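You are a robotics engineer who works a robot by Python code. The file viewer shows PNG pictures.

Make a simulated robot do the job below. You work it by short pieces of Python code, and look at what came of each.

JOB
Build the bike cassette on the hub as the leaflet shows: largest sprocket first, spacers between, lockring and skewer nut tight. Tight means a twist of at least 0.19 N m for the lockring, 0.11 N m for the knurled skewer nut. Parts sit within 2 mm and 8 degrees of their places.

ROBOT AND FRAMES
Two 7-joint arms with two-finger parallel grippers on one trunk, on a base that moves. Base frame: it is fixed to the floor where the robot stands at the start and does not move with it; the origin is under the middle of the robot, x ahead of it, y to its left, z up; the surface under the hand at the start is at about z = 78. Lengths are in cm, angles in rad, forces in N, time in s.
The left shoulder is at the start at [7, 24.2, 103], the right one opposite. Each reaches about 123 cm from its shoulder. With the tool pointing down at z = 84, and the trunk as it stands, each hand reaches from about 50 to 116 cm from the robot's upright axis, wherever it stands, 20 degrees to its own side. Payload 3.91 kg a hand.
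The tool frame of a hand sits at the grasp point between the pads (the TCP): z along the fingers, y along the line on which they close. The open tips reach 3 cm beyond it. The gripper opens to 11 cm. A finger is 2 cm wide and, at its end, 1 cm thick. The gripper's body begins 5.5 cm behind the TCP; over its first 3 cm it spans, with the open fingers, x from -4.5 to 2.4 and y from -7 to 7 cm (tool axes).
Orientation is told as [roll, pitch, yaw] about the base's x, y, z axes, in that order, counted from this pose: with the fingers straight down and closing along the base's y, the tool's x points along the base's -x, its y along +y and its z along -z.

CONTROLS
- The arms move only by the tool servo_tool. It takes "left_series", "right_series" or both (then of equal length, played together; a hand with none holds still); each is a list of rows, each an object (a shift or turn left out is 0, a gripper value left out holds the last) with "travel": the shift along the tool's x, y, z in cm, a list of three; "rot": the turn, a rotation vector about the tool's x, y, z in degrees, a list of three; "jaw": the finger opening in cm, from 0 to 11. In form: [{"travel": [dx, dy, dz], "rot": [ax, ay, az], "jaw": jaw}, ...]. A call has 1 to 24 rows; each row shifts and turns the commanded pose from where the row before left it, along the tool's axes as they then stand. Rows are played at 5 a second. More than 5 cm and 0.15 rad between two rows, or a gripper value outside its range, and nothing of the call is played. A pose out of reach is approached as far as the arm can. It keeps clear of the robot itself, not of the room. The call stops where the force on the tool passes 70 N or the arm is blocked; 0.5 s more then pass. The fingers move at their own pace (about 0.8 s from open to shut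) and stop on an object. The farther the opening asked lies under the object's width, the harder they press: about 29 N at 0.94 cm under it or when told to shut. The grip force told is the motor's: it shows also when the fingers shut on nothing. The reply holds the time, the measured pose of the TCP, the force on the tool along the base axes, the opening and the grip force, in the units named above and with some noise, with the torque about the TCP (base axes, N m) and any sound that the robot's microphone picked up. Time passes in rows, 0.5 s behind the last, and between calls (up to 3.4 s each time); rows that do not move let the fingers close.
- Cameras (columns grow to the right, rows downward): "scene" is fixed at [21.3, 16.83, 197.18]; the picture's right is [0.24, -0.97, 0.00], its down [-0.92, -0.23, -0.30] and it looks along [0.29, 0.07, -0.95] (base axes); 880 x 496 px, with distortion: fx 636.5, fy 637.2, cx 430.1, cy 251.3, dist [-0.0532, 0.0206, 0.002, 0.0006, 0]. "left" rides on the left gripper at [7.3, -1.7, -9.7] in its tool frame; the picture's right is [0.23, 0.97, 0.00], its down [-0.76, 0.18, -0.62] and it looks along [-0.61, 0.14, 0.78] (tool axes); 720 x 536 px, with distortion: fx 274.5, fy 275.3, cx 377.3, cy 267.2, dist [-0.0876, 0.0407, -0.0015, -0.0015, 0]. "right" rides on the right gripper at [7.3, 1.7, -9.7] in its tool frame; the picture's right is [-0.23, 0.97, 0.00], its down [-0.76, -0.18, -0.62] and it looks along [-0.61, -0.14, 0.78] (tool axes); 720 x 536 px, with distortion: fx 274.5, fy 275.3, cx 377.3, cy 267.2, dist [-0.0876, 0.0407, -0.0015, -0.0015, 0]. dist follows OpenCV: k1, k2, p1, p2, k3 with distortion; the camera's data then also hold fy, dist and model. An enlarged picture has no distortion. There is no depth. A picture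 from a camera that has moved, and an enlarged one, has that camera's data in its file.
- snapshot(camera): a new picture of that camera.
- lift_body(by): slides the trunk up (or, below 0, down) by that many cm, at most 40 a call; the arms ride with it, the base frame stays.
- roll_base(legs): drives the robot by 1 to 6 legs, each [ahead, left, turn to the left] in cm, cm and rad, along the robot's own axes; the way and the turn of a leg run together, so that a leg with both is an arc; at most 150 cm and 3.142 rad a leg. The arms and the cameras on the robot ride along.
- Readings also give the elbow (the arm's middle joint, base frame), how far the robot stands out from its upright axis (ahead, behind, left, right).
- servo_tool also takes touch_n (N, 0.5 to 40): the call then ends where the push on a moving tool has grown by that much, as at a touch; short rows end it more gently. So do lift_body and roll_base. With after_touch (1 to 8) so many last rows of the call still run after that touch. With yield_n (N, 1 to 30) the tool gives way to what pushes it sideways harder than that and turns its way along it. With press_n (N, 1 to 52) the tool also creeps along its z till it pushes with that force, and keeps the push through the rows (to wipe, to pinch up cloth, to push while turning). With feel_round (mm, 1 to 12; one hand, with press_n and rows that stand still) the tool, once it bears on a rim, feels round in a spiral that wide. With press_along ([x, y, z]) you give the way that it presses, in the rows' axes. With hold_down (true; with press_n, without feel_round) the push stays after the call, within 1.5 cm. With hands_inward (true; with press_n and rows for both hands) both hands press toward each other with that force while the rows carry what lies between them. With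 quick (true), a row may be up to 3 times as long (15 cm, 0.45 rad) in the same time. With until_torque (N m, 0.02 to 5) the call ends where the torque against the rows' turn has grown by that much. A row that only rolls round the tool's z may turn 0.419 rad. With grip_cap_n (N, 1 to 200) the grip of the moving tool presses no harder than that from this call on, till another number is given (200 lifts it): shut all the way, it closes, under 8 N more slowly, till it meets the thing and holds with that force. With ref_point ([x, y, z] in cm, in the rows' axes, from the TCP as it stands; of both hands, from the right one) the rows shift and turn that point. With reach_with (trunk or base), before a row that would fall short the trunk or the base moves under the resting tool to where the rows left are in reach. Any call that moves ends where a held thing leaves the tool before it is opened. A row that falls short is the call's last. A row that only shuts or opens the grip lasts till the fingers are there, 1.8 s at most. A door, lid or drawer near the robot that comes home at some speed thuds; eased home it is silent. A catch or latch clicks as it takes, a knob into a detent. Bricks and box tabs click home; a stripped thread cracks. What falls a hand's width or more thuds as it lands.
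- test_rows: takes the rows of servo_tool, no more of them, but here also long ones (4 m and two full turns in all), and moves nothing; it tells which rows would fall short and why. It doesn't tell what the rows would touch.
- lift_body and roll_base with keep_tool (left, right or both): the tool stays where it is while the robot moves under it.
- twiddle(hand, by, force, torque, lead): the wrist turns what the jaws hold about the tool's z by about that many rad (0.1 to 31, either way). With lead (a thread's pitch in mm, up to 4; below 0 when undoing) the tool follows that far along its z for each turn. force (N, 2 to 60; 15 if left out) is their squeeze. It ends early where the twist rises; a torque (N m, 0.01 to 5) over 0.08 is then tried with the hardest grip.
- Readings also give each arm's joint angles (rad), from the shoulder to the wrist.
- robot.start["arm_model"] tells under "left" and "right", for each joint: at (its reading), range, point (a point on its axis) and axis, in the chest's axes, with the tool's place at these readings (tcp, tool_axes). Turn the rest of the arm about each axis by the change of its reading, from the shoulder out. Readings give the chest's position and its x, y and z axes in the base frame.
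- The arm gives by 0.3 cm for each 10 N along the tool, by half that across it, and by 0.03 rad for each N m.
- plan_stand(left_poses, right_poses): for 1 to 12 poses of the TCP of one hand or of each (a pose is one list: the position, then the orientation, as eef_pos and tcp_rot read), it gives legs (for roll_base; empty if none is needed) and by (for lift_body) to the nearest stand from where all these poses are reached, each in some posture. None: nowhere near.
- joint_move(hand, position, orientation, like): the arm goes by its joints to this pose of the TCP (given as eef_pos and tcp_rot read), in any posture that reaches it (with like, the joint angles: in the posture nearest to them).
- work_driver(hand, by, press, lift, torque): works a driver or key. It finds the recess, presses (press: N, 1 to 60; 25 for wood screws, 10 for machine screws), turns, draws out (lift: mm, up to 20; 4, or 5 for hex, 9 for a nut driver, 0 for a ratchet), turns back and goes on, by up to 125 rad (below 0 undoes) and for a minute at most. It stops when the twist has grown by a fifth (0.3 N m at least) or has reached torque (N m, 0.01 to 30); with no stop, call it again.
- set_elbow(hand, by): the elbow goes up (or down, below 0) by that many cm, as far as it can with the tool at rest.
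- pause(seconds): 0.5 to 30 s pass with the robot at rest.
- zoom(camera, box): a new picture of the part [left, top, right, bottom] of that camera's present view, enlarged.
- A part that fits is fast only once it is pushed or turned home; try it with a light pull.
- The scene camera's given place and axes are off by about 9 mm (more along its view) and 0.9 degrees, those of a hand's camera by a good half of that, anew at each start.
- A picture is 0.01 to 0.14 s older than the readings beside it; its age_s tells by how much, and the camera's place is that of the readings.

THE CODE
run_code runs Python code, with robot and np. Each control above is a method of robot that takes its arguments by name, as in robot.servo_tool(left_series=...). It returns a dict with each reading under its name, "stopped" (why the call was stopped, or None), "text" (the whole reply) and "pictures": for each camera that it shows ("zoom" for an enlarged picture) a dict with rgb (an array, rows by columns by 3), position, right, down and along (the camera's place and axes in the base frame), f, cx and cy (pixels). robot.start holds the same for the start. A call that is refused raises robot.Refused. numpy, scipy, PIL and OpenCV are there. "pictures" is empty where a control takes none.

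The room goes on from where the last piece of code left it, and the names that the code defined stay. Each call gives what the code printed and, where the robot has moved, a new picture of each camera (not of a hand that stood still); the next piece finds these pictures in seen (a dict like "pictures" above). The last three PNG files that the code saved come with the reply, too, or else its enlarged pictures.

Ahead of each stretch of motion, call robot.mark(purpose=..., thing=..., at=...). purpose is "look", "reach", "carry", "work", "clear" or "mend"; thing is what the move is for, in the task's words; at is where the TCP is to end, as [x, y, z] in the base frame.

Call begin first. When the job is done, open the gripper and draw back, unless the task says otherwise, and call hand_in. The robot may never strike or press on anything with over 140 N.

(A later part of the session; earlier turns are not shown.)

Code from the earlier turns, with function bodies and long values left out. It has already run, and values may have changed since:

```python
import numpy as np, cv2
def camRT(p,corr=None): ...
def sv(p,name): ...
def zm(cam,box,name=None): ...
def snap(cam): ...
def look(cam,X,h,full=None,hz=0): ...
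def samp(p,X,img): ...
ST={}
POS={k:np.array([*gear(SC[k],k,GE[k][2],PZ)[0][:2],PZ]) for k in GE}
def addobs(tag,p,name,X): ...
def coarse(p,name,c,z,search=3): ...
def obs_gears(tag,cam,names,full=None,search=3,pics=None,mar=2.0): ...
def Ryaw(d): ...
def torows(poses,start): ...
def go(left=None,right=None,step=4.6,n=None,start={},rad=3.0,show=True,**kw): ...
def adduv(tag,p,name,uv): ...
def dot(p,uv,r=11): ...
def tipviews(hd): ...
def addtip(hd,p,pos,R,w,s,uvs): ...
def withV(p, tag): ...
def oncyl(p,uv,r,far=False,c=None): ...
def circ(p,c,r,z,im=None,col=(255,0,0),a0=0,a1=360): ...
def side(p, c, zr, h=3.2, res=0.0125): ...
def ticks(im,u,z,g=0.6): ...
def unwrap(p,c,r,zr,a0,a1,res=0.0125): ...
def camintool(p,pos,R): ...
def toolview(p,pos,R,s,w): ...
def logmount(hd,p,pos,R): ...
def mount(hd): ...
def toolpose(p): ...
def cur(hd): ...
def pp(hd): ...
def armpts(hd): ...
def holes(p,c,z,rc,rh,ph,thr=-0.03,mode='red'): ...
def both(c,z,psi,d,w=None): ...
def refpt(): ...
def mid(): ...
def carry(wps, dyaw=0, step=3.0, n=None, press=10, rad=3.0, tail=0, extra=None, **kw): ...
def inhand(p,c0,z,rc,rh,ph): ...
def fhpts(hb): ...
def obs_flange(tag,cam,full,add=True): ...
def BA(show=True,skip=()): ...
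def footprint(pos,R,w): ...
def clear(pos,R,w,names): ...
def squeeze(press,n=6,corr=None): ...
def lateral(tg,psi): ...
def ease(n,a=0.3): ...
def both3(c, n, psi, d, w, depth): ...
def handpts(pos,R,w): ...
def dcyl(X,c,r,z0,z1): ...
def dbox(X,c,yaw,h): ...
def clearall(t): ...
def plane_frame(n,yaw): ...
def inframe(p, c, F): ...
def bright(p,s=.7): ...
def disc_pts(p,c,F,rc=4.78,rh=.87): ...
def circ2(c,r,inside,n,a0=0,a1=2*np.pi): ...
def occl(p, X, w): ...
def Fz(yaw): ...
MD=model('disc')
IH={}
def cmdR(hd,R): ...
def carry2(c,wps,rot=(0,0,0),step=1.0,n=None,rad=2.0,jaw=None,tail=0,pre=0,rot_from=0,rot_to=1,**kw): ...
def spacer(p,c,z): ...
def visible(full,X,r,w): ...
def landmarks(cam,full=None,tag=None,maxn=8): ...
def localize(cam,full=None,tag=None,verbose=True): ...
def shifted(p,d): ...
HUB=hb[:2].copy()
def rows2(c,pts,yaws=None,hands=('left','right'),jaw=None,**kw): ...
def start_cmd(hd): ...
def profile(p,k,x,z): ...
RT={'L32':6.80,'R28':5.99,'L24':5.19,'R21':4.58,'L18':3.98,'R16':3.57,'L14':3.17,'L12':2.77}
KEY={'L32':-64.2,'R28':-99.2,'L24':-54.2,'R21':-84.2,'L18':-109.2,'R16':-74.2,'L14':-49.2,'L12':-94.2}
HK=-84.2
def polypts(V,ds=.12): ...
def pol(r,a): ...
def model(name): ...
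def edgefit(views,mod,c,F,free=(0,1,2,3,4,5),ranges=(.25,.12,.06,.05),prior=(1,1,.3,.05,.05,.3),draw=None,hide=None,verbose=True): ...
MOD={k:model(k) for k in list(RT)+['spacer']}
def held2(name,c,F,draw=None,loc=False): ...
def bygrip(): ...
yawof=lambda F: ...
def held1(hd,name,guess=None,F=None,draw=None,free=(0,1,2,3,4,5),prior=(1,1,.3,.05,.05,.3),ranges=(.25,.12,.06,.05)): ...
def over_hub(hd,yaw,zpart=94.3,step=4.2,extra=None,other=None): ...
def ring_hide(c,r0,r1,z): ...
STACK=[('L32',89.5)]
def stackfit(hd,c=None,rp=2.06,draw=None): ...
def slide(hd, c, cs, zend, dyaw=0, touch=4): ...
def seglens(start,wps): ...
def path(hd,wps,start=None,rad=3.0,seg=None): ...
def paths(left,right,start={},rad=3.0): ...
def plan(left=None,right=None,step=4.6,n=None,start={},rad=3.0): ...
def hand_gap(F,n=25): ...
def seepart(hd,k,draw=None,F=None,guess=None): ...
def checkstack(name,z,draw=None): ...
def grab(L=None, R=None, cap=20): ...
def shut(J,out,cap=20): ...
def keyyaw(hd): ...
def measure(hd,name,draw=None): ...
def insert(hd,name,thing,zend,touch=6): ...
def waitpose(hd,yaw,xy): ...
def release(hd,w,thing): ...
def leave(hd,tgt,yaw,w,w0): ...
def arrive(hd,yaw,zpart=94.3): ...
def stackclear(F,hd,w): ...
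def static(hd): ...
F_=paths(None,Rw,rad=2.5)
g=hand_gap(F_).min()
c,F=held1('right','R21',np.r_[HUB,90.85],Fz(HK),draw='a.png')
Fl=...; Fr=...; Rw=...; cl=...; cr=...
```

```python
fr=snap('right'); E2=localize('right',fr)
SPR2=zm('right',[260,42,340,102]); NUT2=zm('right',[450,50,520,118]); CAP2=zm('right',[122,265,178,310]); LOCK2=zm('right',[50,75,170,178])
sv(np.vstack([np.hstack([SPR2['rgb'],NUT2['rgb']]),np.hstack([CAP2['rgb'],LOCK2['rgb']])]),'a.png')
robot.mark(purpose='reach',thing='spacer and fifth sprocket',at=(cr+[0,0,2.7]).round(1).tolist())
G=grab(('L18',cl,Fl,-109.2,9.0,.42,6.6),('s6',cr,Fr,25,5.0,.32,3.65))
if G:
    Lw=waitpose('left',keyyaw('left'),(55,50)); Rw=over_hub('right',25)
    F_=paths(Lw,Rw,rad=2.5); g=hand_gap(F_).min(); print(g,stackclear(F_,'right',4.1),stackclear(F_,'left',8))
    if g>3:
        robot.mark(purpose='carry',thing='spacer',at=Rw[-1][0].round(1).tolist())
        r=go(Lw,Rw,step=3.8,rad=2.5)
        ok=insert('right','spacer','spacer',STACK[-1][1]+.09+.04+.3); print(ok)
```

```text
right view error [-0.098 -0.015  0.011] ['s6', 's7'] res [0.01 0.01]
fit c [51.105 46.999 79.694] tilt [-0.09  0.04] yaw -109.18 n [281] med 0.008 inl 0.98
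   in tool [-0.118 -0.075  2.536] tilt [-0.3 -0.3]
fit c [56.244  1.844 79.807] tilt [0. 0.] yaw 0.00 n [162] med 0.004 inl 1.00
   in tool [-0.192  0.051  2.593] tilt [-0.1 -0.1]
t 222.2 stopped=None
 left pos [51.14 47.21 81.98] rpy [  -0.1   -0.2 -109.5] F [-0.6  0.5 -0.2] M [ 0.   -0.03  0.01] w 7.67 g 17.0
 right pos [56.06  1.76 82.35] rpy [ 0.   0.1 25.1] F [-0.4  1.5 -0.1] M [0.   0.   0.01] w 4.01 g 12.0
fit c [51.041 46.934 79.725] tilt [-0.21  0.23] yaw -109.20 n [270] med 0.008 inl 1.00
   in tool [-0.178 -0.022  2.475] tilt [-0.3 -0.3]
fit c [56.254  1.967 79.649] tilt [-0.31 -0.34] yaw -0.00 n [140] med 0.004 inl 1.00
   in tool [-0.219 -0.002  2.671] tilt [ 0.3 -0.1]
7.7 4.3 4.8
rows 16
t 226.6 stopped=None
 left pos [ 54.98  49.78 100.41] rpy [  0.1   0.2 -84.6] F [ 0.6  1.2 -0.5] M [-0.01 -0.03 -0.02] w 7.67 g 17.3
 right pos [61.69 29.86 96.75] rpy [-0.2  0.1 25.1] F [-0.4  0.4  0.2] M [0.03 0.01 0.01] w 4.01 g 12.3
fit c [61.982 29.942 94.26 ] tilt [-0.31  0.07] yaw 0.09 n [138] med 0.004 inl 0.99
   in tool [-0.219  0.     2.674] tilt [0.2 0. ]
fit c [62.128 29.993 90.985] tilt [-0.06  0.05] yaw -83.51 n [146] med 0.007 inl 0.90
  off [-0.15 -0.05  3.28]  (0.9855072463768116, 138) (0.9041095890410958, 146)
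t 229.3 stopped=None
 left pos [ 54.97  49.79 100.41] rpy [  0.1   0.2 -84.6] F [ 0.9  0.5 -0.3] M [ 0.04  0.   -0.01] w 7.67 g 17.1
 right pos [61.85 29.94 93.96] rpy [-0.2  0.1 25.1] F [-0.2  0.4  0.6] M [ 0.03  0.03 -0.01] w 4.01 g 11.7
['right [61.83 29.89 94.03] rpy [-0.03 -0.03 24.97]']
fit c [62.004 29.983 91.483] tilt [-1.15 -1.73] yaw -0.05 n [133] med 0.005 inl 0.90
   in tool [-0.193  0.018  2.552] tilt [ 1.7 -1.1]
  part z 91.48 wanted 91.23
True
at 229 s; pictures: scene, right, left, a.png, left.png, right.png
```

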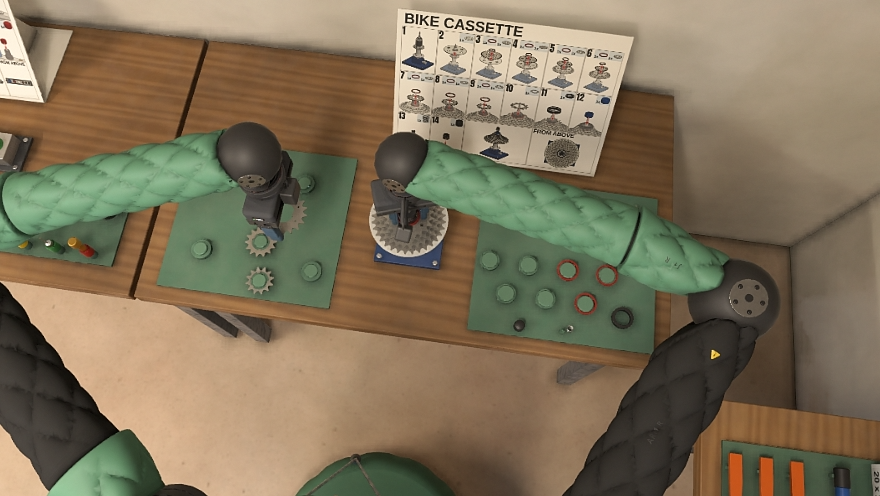

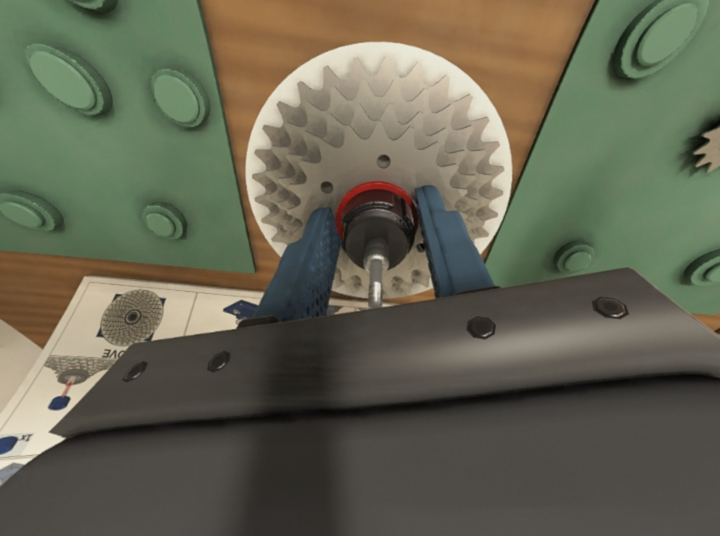

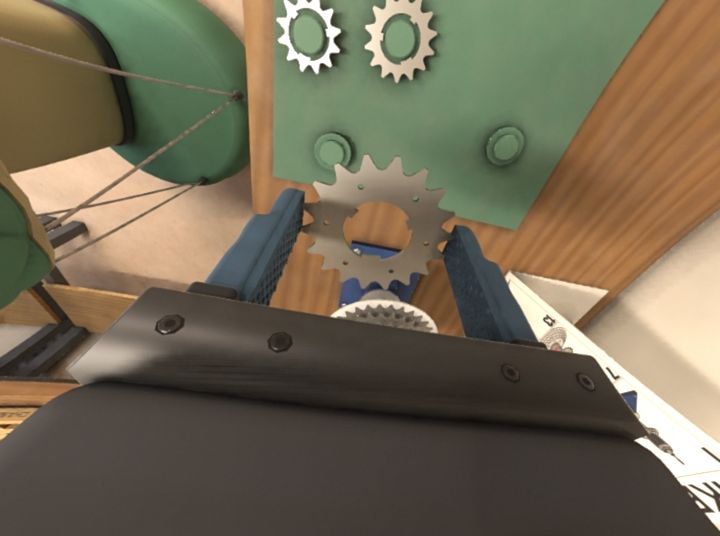

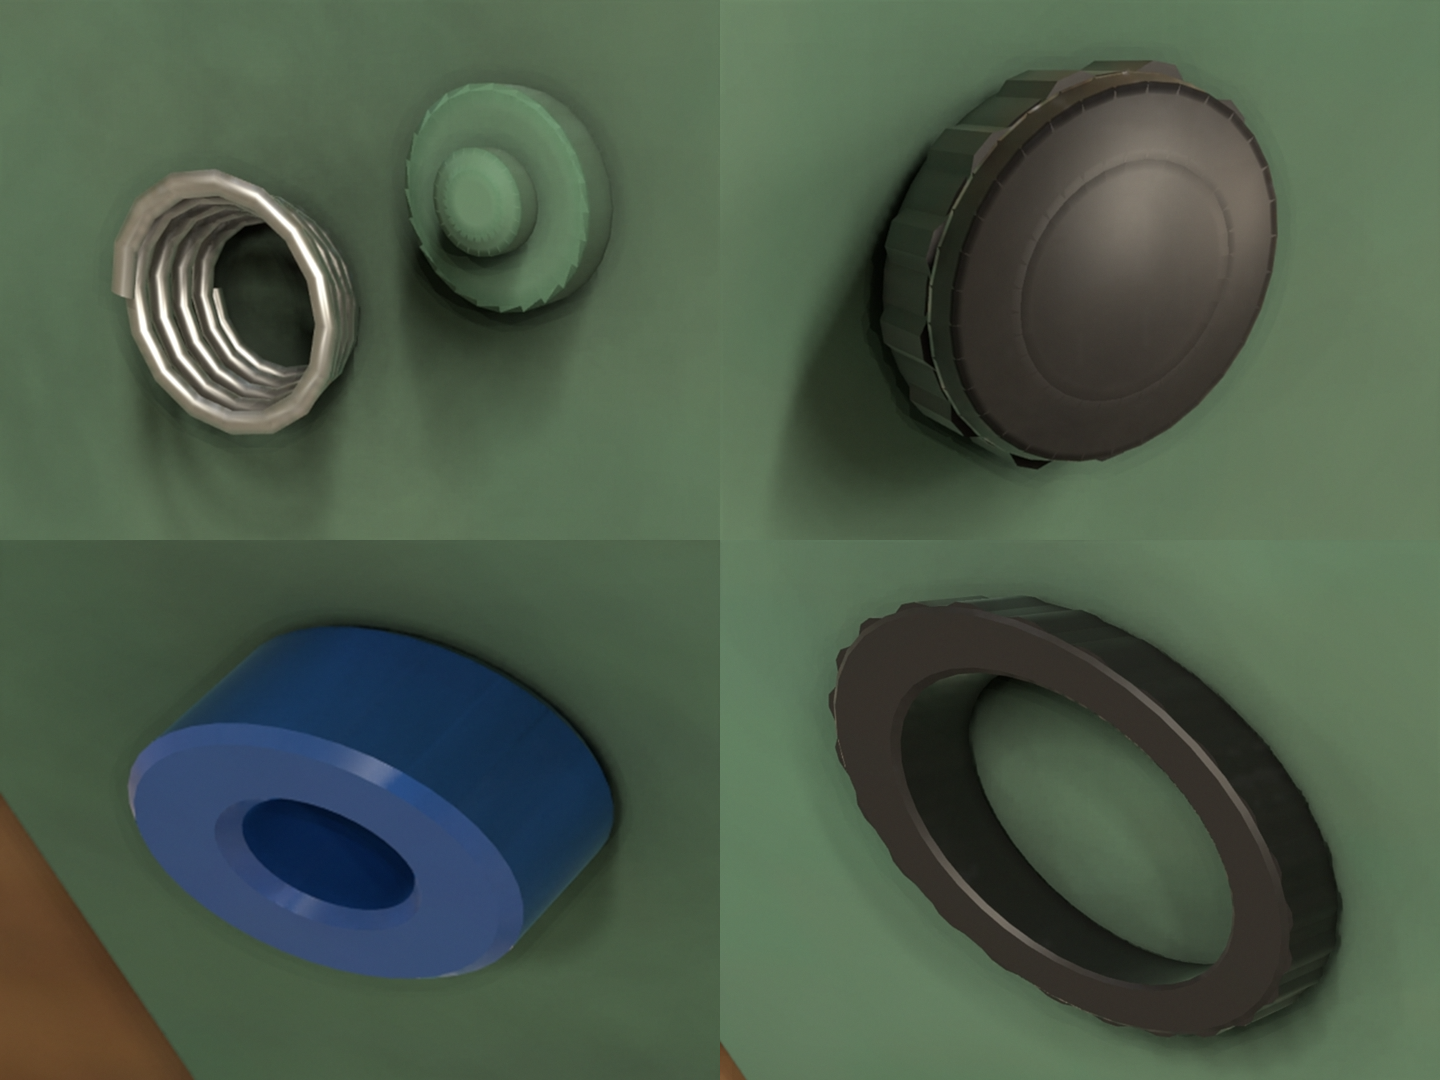

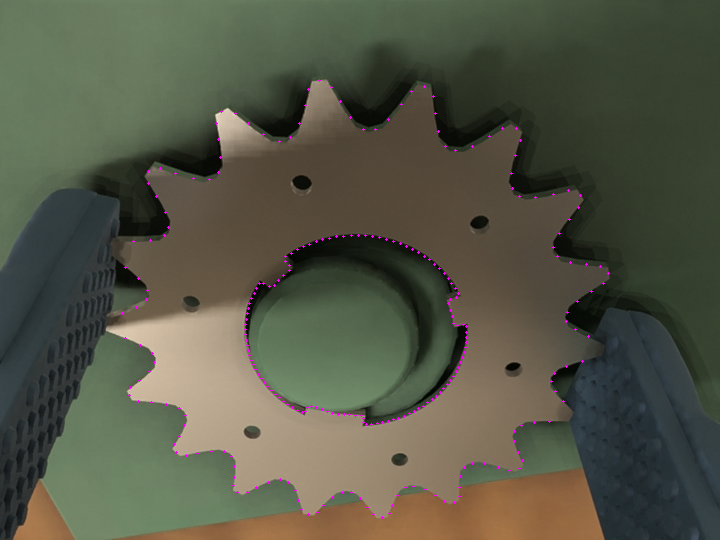

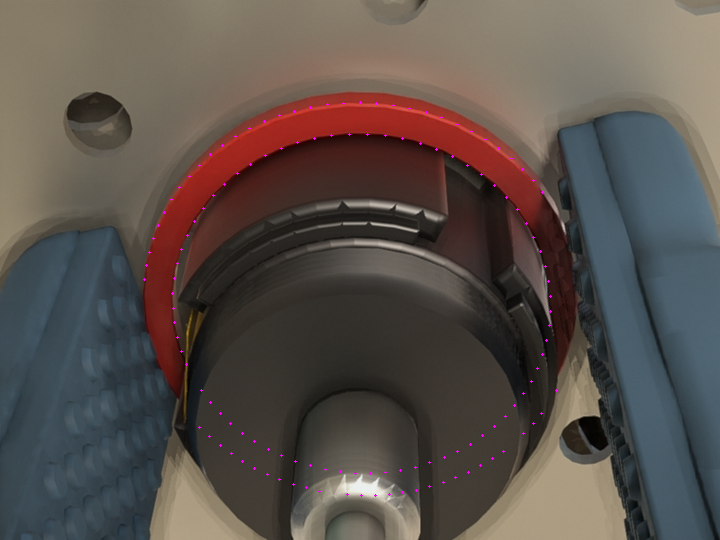

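```python
def stackheights(hd,draw=None):
    full=snap(hd); p=look(hd,[HUB[0],HUB[1],90.5],7.3,full); out=[]
    L=[('disc',89.3)]+STACK
    for i,(name,z) in enumerate(L):
        above=L[i+1:]
        def hide(p,X,above=above):
            m=ring_hide(HUB,0,2.1,L[-1][1]+.5)(p,X); _,t=camRT(p)
            for nm,zz in above:
                Q=t+(X-t)*((zz+.1-t[2])/(X[:,2]-t[2]))[:,None]; m|=np.hypot(Q[:,0]-HUB[0],Q[:,1]-HUB[1])<RT[nm]+.05
            return m
        best=None
        for dy in((-2.5,0,2.5) if name!='disc' else (0,)):
            c,F=edgefit([(p,ST[hd+'_width'])],MOD[name],[HUB[0],HUB[1],z],Fz(HK+dy),hide=hide,prior=(.3,.3,.3,.003,.003,.05),verbose=False,ranges=(.15,.1,.06,.05))
            sc=edgefit.q[0]*edgefit.q[1]
            if best is None or sc>best[0]: best=(sc,c,F,edgefit.q)
        print(name,best[1],'yaw %.1f'%(yawof(best[2])-HK),best[3]); out.append(best[1][2])
    print('steps',np.diff(out).round(2))
stackheights('right')
```

```text
Traceback (most recent call last):
  File "code78", line 19, in <module>
    stackheights('right')
    ~~~~~~~~~~~~^^^^^^^^^
  File "code78", line 14, in stackheights
    c,F=edgefit([(p,ST[hd+'_width'])],MOD[name],[HUB[0],HUB[1],z],Fz(HK+dy),hide=hide,prior=(.3,.3,.3,.003,.003,.05),verbose=False,ranges=(.15,.1,.06,.05))
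                                      ~~~^^^^^^
KeyError: 'disc'
at 229 s; pictures: 779_zoom.png
```

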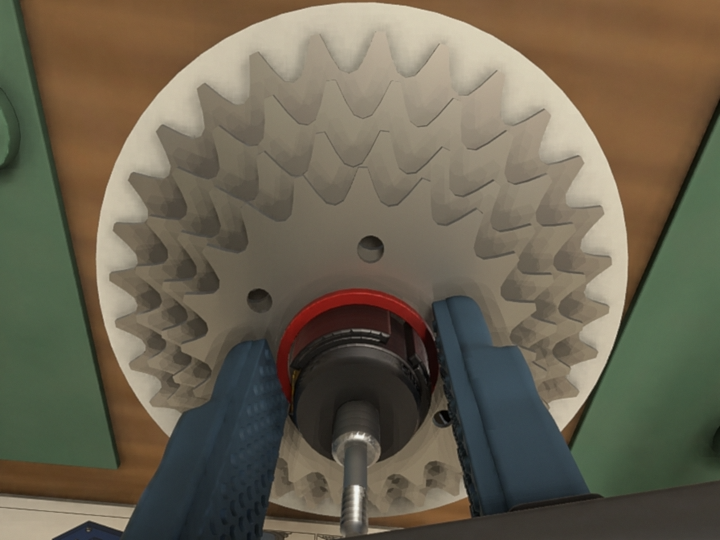

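```python
MOD['disc']=MD
stackheights('right')
```

```text
disc [61.997 30.015 89.408] yaw -0.0 (1.0, 147)
L32 [62.057 29.993 89.506] yaw 2.4 (1.0, 165)
R28 [62.033 29.991 89.97 ] yaw -1.2 (0.9931506849315068, 146)
L24 [62.086 29.971 90.405] yaw -0.2 (0.9879518072289156, 83)
R21 [62.088 29.987 90.908] yaw 0.5 (0.9251700680272109, 147)
steps [0.1  0.46 0.44 0.5 ]
at 229 s; pictures: 781_zoom.png
```

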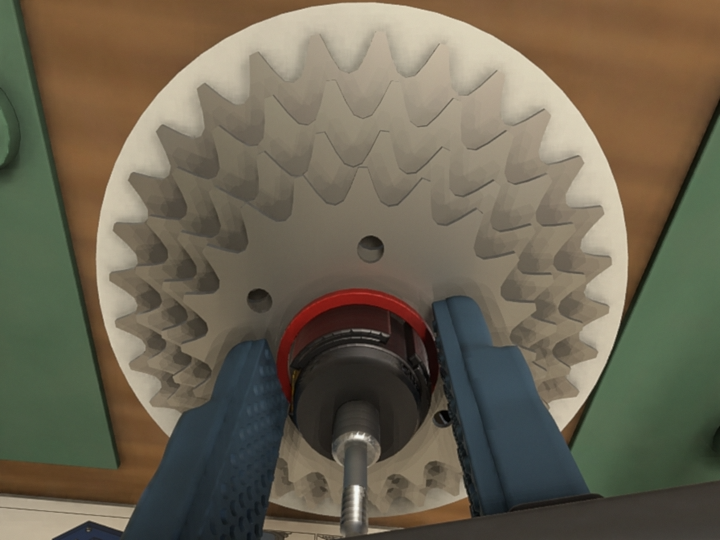

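```python
STACK[1:]=[('R28',89.95),('L24',90.39),('R21',90.85)]
release('right',5.6,'spacer')
Rw=leave('right',POS['s3'],25,5.6,5.6); Lw=arrive('left',keyyaw('left'))
F_=paths(Lw,Rw,rad=2.5); g=hand_gap(F_).min(); print(g)
if g>3:
    robot.mark(purpose='carry',thing='fifth sprocket',at=Lw[-1][0].round(1).tolist())
    r=go(Lw,Rw,step=3.8,rad=2.5)
    ok=insert('left','L18','fifth sprocket',STACK[-1][1]+.09+.06+(3-IH['left'][0][2])); print(ok)
```

```text
6.0
rows 17
t 234.6 stopped=None
 left pos [62.03 30.11 96.74] rpy [  0.1   0.2 -84.6] F [-0.6 -1.1  0. ] M [0.   0.02 0.  ] w 7.67 g 17.3
 right pos [62.73 -1.26 85.59] rpy [-0.1  0.1 25.1] F [ 0.5 -0.1 -0.4] M [0.02 0.02 0.01] w 5.62 g 0.1
fit c [61.921 29.85  94.307] tilt [-0.44 -0.34] yaw -84.15 n [269] med 0.010 inl 0.98
   in tool [-0.192 -0.015  2.5  ] tilt [-0.2 -0.4]
fit c [61.916 29.961 90.89 ] tilt [0.01 0.01] yaw -83.35 n [72] med 0.004 inl 1.00
  off [ 0.01 -0.11  3.42] key 0.1 (0.9776951672862454, 269) (1.0, 72)
t 237.7 stopped=None
 left pos [61.89 30.12 94.04] rpy [  0.1   0.4 -84.4] F [0.5 3.5 0.1] M [ 0.12 -0.01  0.01] w 7.67 g 17.0
 right pos [62.72 -1.28 85.59] rpy [-0.1  0.1 25.1] F [ 0.4 -0.1  0.2] M [ 0.01  0.01 -0.02] w 5.62 g 0.0
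['left [61.94 30.01 94.05] rpy [  0.2    0.28 -84.3 ]']
fit c [61.952 29.836 91.549] tilt [-0.41 -1.56] yaw -83.97 n [259] med 0.009 inl 0.92
   in tool [-0.19  -0.016  2.501] tilt [-1.2 -0.4]
  part z 91.55 wanted 91.52474462661937
True
at 238 s; pictures: scene, right, left, left.png
```

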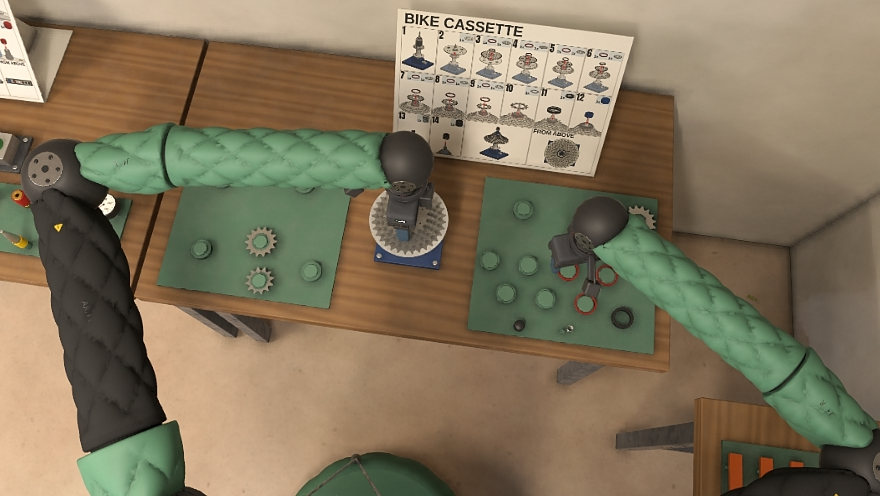

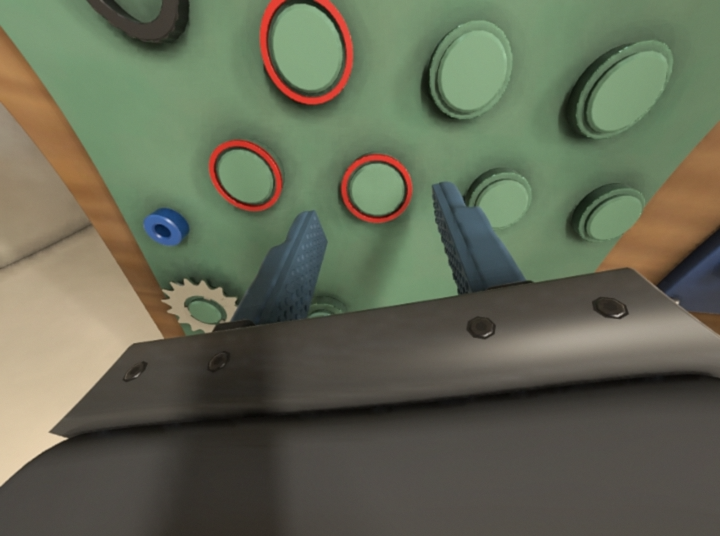

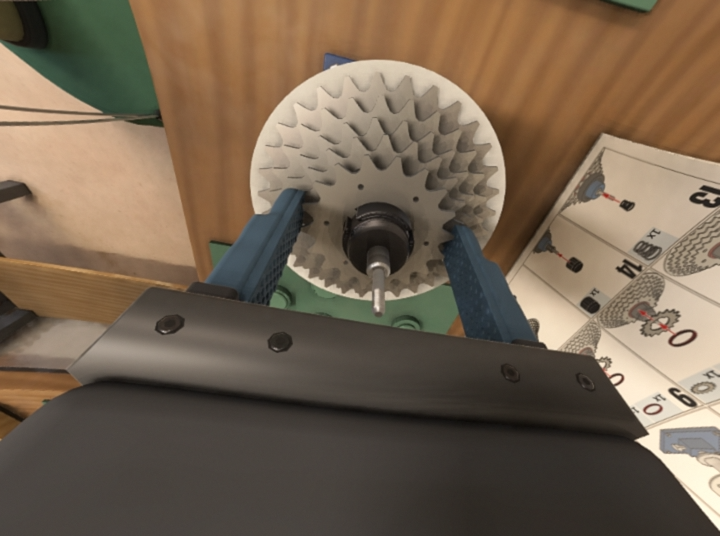

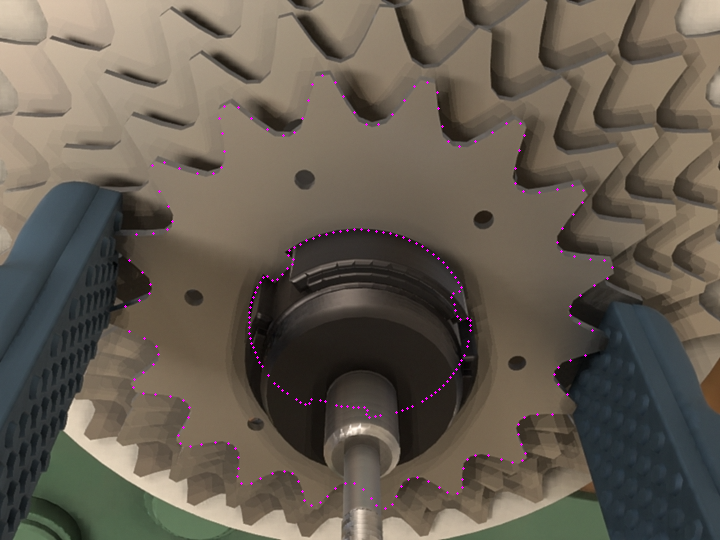

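```python
fr=snap('right'); E3=localize('right',fr); CAP3=zm('right',[135,202,197,252])
release('left',9.0,'fifth sprocket'); STACK.append(('L18',91.29))
c,F=held1('left','L18',np.r_[HUB,91.3],Fz(HK)); flat=np.degrees(np.hypot(*F[:2,2]))<1.5
cr,Fr=seepart('right','s3')
robot.mark(purpose='reach',thing='spacer',at=(cr+[0,0,2.7]).round(1).tolist())
G=flat and grab(R=('s3',cr,Fr,25,5.0,.32,3.65))
if G:
    Lw=leave('left',POS['L14'],-49.2,7.3,9.0); Rw=over_hub('right',25)
    F_=paths(Lw,Rw,rad=2.5); g=hand_gap(F_).min(); print(g,stackclear(F_,'right',4.1))
    if g>3:
        robot.mark(purpose='carry',thing='spacer',at=Rw[-1][0].round(1).tolist())
        r=go(Lw,Rw,step=3.8,rad=2.5)
        ok=insert('right','spacer','spacer',STACK[-1][1]+.09+.04+.3); print(ok)
```

```text
right view error [-0.104 -0.007  0.02 ] ['s3', 's4'] res [0.01 0.01]
fit c [62.071 29.887 91.35 ] tilt [-0.02  0.41] yaw -83.88 n [271] med 0.008 inl 0.92
   in tool [-0.13   0.023  2.668] tilt [0.3 0.2]
fit c [62.778 -1.257 79.756] tilt [0. 0.] yaw 0.00 n [162] med 0.004 inl 1.00
   in tool [0.111 0.042 5.827] tilt [-0.1 -0.1]
fit c [62.624 -1.255 79.743] tilt [0. 0.] yaw 0.00 n [162] med 0.004 inl 1.00
   in tool [-0.059  0.02   2.726] tilt [-0.   0.1]
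t 240.8 stopped=None
 left pos [61.86 30.12 94.01] rpy [  0.2   0.  -84.5] F [0.3 0.3 0. ] M [-0.01  0.   -0.01] w 8.99 g 0.0
 right pos [62.6  -1.43 82.48] rpy [ 0.3  0.1 25.1] F [0.3 0.6 2.3] M [ 0.02 -0.02  0.  ] w 4.03 g 11.2
fit c [62.748 -1.286 79.724] tilt [-0.36 -0.19] yaw -0.00 n [140] med 0.004 inl 1.00
   in tool [-0.112 -0.003  2.799] tilt [0.5 0.1]
14.2 4.4
rows 17
t 245.3 stopped=None
 left pos [53.99 58.4  85.65] rpy [ -0.1   0.6 -49.6] F [0.4 0.6 0.6] M [-0.04  0.    0.  ] w 7.28 g 0.1
 right pos [61.82 29.87 96.94] rpy [ 0.2  0.1 25.1] F [-0.3 -0.2 -0.1] M [-0.01 -0.01  0.  ] w 4.03 g 11.9
fit c [61.953 30.022 94.084] tilt [-0.4  -0.13] yaw 0.01 n [140] med 0.003 inl 0.98
   in tool [-0.113 -0.     2.799] tilt [0.4 0.2]
fit c [62.1   30.042 91.295] tilt [-0.01  0.02] yaw -83.83 n [83] med 0.004 inl 0.99
  off [-0.15 -0.02  2.79]  (0.9785714285714285, 140) (0.9879518072289156, 83)
t 247.8 stopped=None
 left pos [53.99 58.41 85.64] rpy [ -0.1   0.6 -49.6] F [ 0.1 -0.4  0.2] M [ 0.01 -0.01 -0.02] w 7.28 g 0.0
 right pos [61.8  29.96 94.62] rpy [-0.1  0.3 25.1] F [-1.2 -3.1  0.4] M [-0.11  0.    0.02] w 4.03 g 11.2
['right [61.98 30.06 94.61] rpy [-0.02  0.17 25.01]']
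fit c [62.048 30.104 91.791] tilt [ 3.77 -0.79] yaw 0.05 n [136] med 0.006 inl 0.88
   in tool [-0.087  0.016  2.819] tilt [-2.9 -2.3]
  part z 91.79 wanted 91.72000000000001
True
at 248 s; pictures: scene, right, left, right.png
```

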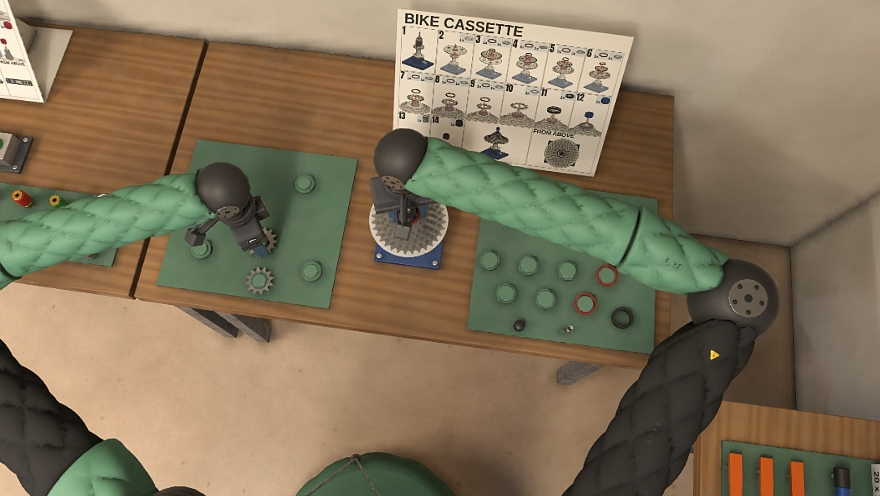

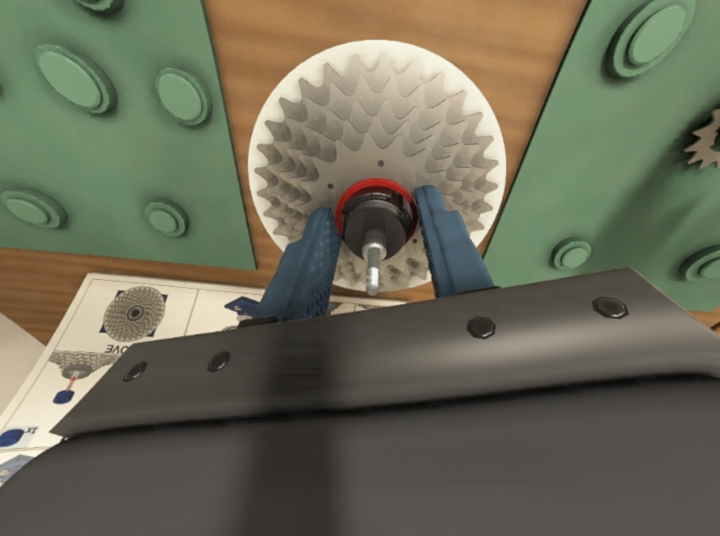

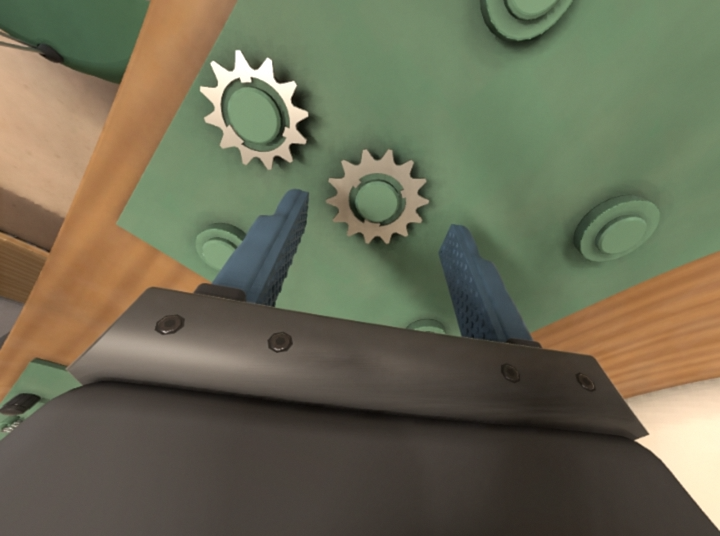

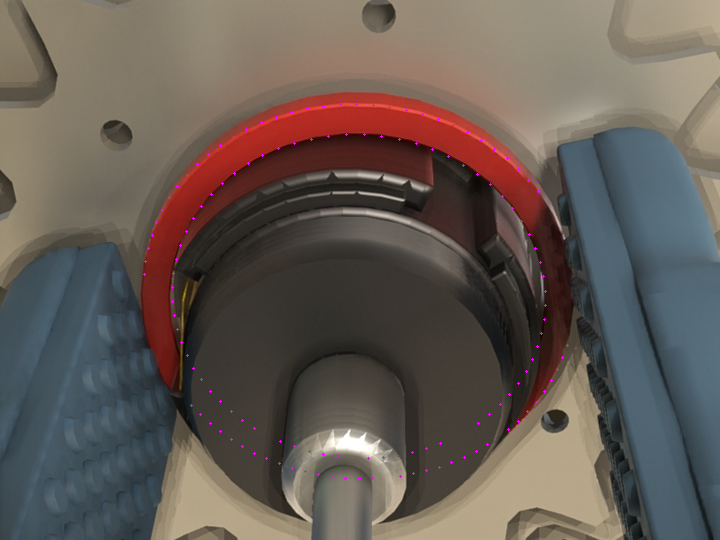

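```python
release('right',5.6,'spacer')
Rw=leave('right',POS['R16'],27,8.2,5.6)
robot.mark(purpose='reach',thing='sixth sprocket',at=Rw[-1][0])
r=go(right=Rw,step=4.4,rad=2.5)
c,F=checkstack('spacer',STACK[-1][1]+.22,'a.png'); flat=np.degrees(np.hypot(*F[:2,2]))<2.5 and c[2]<STACK[-1][1]+.55
fr=snap('right'); cr,Fr=seepart('right','R16'); E4=POS['R16']-[0,0,.08]-cr; CAP4=look('right',[68.5,-14.6,79.3],2.2,fr); sv(CAP4,'b.png')
G=flat and grab(R=('R16',cr,Fr,27,8.2,.42,5.8))
if G:
    Rw=over_hub('right',keyyaw('right'),extra=3.6)
    robot.mark(purpose='carry',thing='sixth sprocket',at=Rw[-1][0].round(1).tolist())
    r=go(right=Rw,step=3.9,rad=2.5)
    ok=insert('right','R16','sixth sprocket',STACK[-1][1]+.09+.06+(3-IH['right'][0][2])); print(ok)
```

```text
rows 19
t 253.7 stopped=None
 left pos [53.96 58.35 85.7 ] rpy [  0.1   0.7 -49.6] F [-0.6  0.1  0.8] M [-0.02  0.   -0.01] w 7.28 g 0.0
 right pos [ 76.16 -13.25  85.41] rpy [ 0.   0.1 27.1] F [-0.2  0.   0.5] M [0.   0.03 0.01] w 8.24 g 0.1
fit c [62.017 30.003 91.624] tilt [-0.21  0.58] yaw -84.20 n [57] med 0.002 inl 1.00
fit c [ 76.091 -13.335  79.729] tilt [0. 0.] yaw -74.26 n [264] med 0.009 inl 1.00
   in tool [0.174 0.034 5.792] tilt [-0.2 -0.1]
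fit c [ 75.986 -13.234  79.562] tilt [0. 0.] yaw -74.28 n [264] med 0.008 inl 1.00
   in tool [0.087 0.056 2.666] tilt [-0.1 -0.1]
t 256.1 stopped=None
 left pos [54.03 58.28 85.8 ] rpy [  0.1   0.7 -49.6] F [0.5 0.  0.5] M [0.   0.03 0.03] w 7.28 g 0.0
 right pos [ 75.97 -13.32  82.33] rpy [ 0.1  0.2 27.1] F [-0.3  0.5  0.1] M [0.03 0.01 0.03] w 6.79 g 18.4
fit c [ 75.978 -13.255  79.754] tilt [ 0.05 -0.17] yaw -74.28 n [252] med 0.008 inl 1.00
   in tool [ 0.098 -0.002  2.611] tilt [ 0.  -0.1]
rows 21
t 261.3 stopped=None
 left pos [54.09 58.5  85.78] rpy [ -0.1   0.6 -49.6] F [-0.3 -0.1 -1.2] M [ 0.02 -0.01 -0.05] w 7.28 g 0.1
 right pos [61.71 29.99 96.81] rpy [-0.1  0.3 17.3] F [ 0.8 -0.2 -0.3] M [ 0.01  0.   -0.02] w 6.79 g 19.0
fit c [61.739 29.938 94.241] tilt [0.17 0.3 ] yaw -84.22 n [250] med 0.011 inl 0.97
   in tool [ 0.092 -0.001  2.619] tilt [-0.1  0.1]
fit c [62.056 30.085 91.323] tilt [0. 0.] yaw -84.00 n [21] med 0.007 inl 1.00
  off [-0.32 -0.15  2.92] key -0.0 (0.968, 250) (1.0, 21)
CHECK
False
at 261 s; pictures: scene, right, a.png, b.png, right.png
```

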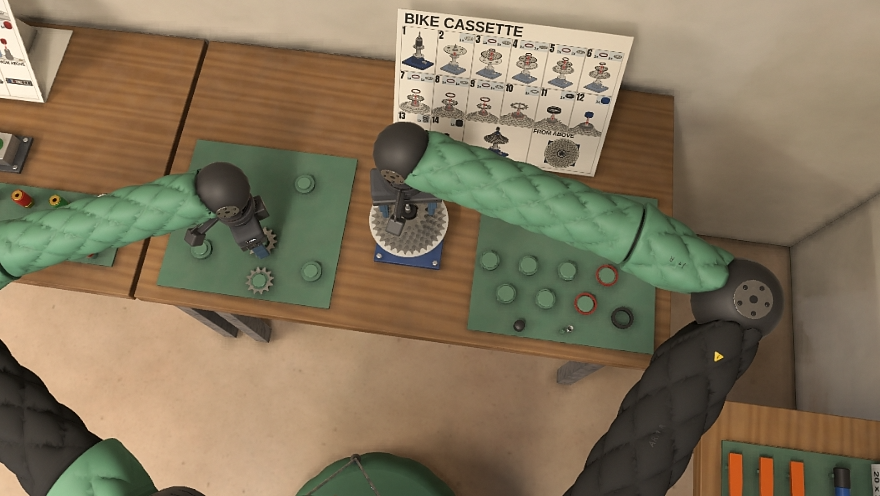

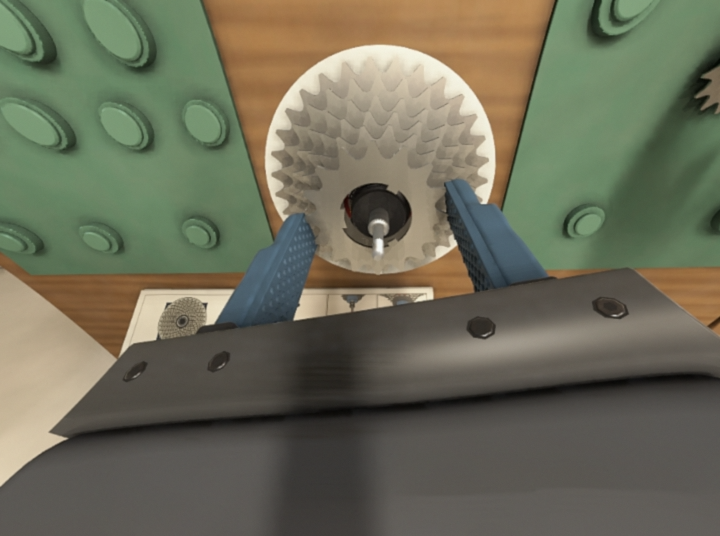

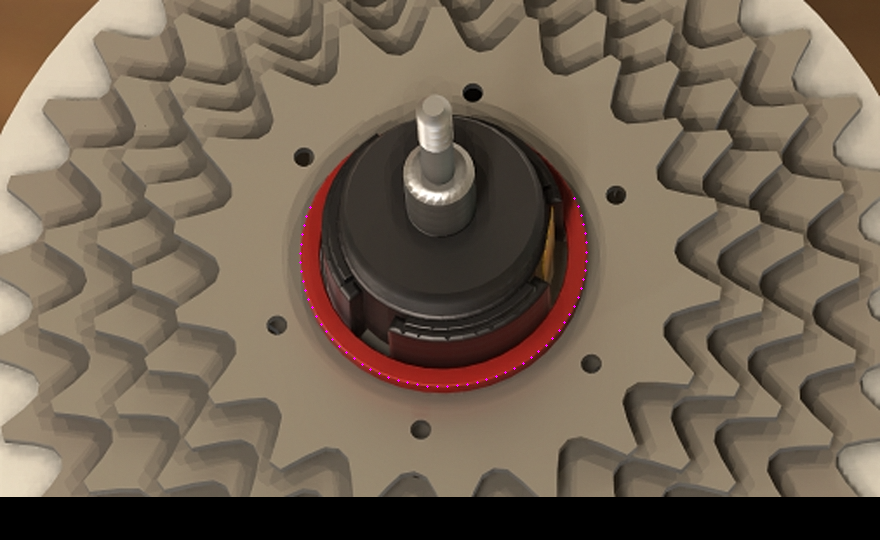

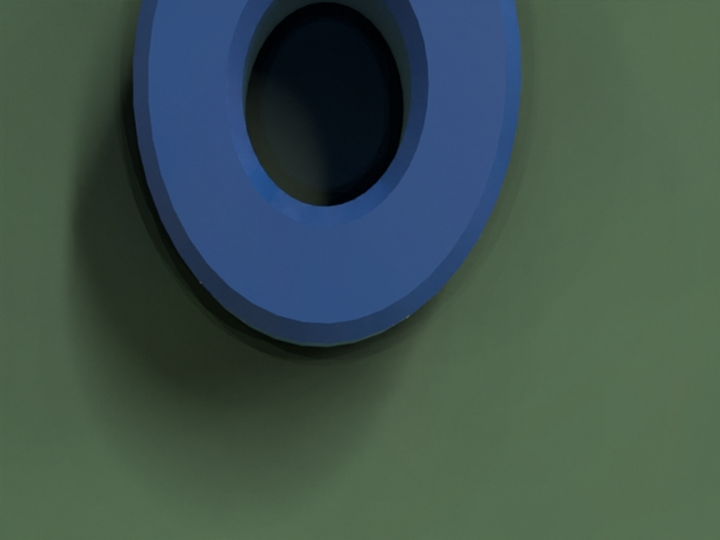

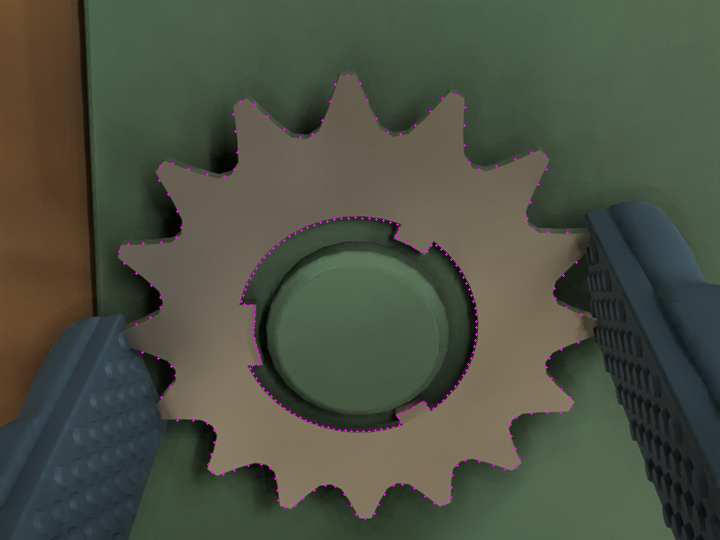

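```python
def circmod(r,inside=False,n=48,t=0): a,b=circ2((0,0),r,inside,n); return a,b,t
YAWS={'L32':2.4,'R28':-1.2,'L24':-.2,'R21':.6}
def hubfit(hd,c=None,rp=2.06,tip=True,draw=None):
    full=snap(hd); p=look(hd,[HUB[0],HUB[1],90.2],7.0,full); D=[]
    for i,(name,z) in enumerate(STACK[:3]):
        def hide(p,X):
            m=ring_hide(HUB if c is None else c,0,rp,93 if c is None else c[2])(p,X); _,t=camRT(p)
            for nm,zz in STACK[i+1:]:
                Q=t+(X-t)*((zz+.1-t[2])/(X[:,2]-t[2]))[:,None]; m|=np.hypot(Q[:,0]-HUB[0],Q[:,1]-HUB[1])<RT[nm]+.05
            return m
        g=np.r_[HUB,z]+(D[0] if D else 0)
        cs,Fs=edgefit([(p,ST[hd+'_width'])],MOD[name],g,Fz(HK+YAWS[name]),hide=hide,prior=(.3,.3,.3,.003,.003,.05),verbose=False,ranges=(.25,.12,.06,.05) if not D else (.12,.06,.05))
        if edgefit.q[0]>.85 and edgefit.q[1]>50: D.append(cs-np.r_[HUB,z])
    d=np.mean(D,0); print('  stack offset',d.round(3),'spread',np.std(D,0).round(3),len(D))
    if tip:
        X=np.r_[HUB,97.2]+d; q=look(hd,X,.7,full)
        ct,_=edgefit([(q,None)],circmod(.14),X,np.eye(3),free=(0,1),ranges=(.06,.04,.025),verbose=False,draw=draw); print('  tip offset',(ct-np.r_[HUB,97.2]).round(3),edgefit.q); hubfit.tip=ct-np.r_[HUB,97.2]
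    return d
pos,R=cur('right'); c=pos+R@IH['right'][0]
d=hubfit('right',c,3.6,draw='a.png'); print(c-np.r_[HUB,0]-d)
```

```text
stack offset [0.035 0.113 0.011] spread [0.02  0.009 0.004] 3
  tip offset [0.01  0.118 0.011] (1.0, 46)
[-0.316 -0.165 94.23 ]
at 261 s; pictures: a.png
```

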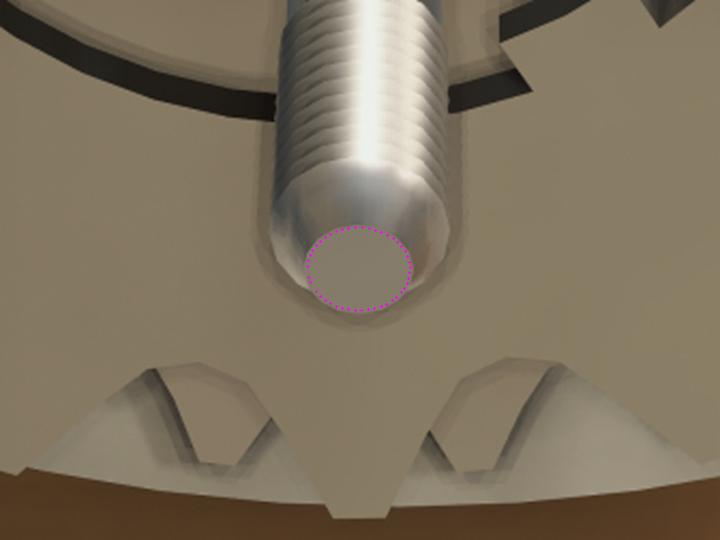

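```python
def measure(hd,name,draw=None):
    pos,R=cur(hd); c,F=held1(hd,name,pos+R@IH[hd][0],R@IH[hd][1],draw=draw); q1=edgefit.q
    d=hubfit(hd,c,RT.get(name,2.06)); agree=np.linalg.norm((d-hubfit.tip)[:2])<.08; d[:2]=(d[:2]+hubfit.tip[:2])/2
    cs=np.r_[HUB,STACK[-1][1]]+d; print('  off',(c-cs).round(2),'key %.1f'%(yawof(F)-HK) if name!='spacer' else '',q1)
    return c,F,cs,q1[0]>.6 and q1[1]>40 and agree
ok=insert('right','R16','sixth sprocket',STACK[-1][1]+.09+.06+(3-IH['right'][0][2])); print(ok)
```

```text
fit c [61.736 29.937 94.246] tilt [0.29 0.2 ] yaw -84.24 n [249] med 0.010 inl 0.98
   in tool [ 0.095 -0.     2.614] tilt [-0.1  0. ]
  stack offset [0.035 0.112 0.011] spread [0.02  0.01  0.004] 3
  tip offset [0.01  0.118 0.011] (1.0, 46)
  off [-0.31 -0.17  2.94] key -0.0 (0.9759036144578314, 249)
t 263.2 stopped=stopped in row 7 (right hand): the force on the tool changed by as much as was asked; the commanded pose now lies on the row's line, as far along as the tool got
 left pos [54.08 58.51 85.77] rpy [ -0.1   0.6 -49.6] F [ 0.3 -0.2  0. ] M [-0.01 -0.03 -0.03] w 7.28 g 0.2
 right pos [62.24 30.14 95.59] rpy [-0.1  0.3 17.3] F [-0.3  0.4  2. ] M [ 0.01 -0.01 -0.01] w 6.79 g 19.5
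['right [62.35 30.2  95.76] rpy [-0.19  0.07 17.19]']
fit c [62.25  30.158 93.154] tilt [ 0.31 -0.04] yaw -84.04 n [250] med 0.010 inl 0.98
   in tool [ 0.101 -0.003  2.603] tilt [-0.2 -0.3]
  part z 93.15 wanted 91.82143133083989
False
at 263 s; pictures: scene, right, right.png
```

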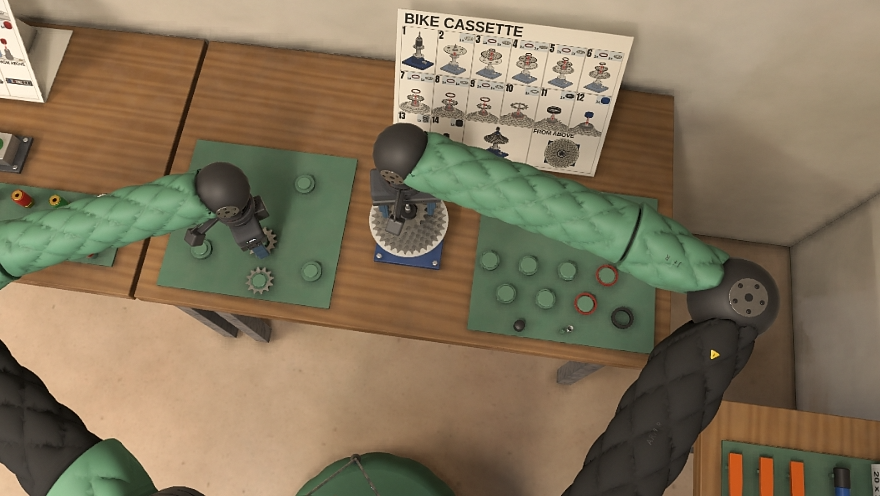

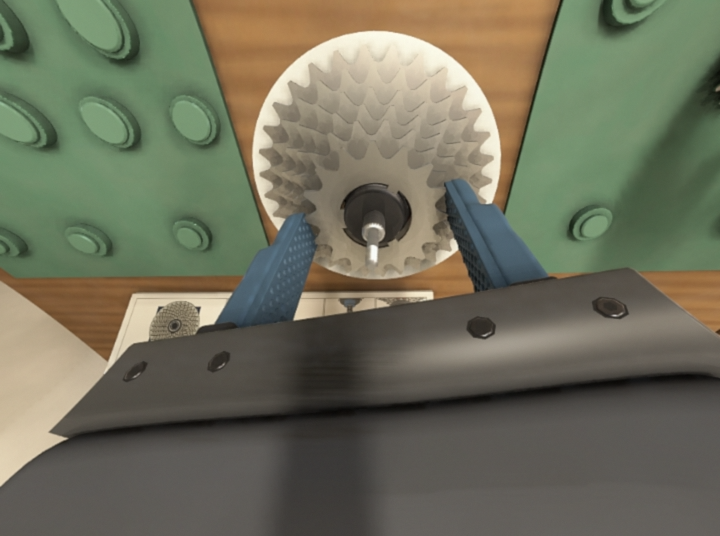

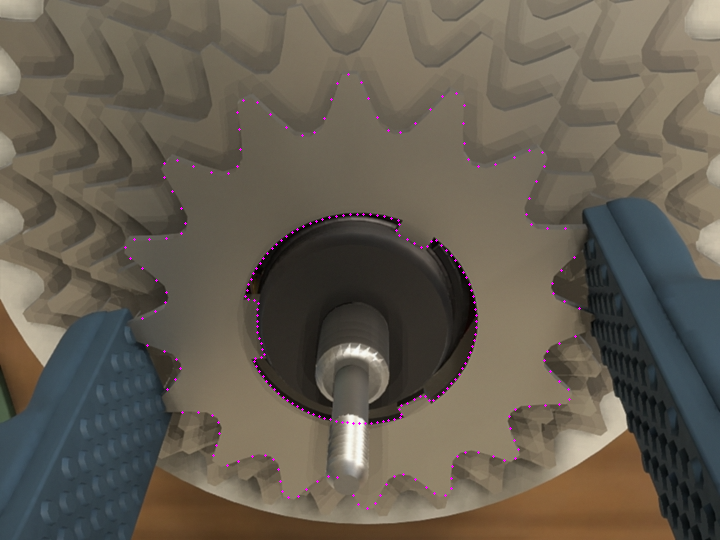

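```python
c,F,cs,ok=measure('right','R16'); print(c-cs+[0,0,STACK[-1][1]])
p=look('right',c,2.3); sv(p,'a.png')
```

```text
fit c [62.252 30.158 93.148] tilt [0.23 0.06] yaw -84.12 n [250] med 0.012 inl 0.98
   in tool [ 0.099 -0.003  2.609] tilt [-0.2 -0.2]
  stack offset [0.132 0.088 0.096] spread [0.017 0.009 0.003] 3
  tip offset [0.084 0.094 0.096] (1.0, 48)
  off [0.12 0.08 1.76] key 0.1 (0.976, 250)
[ 0.124  0.077 93.052]
at 263 s; pictures: a.png
```

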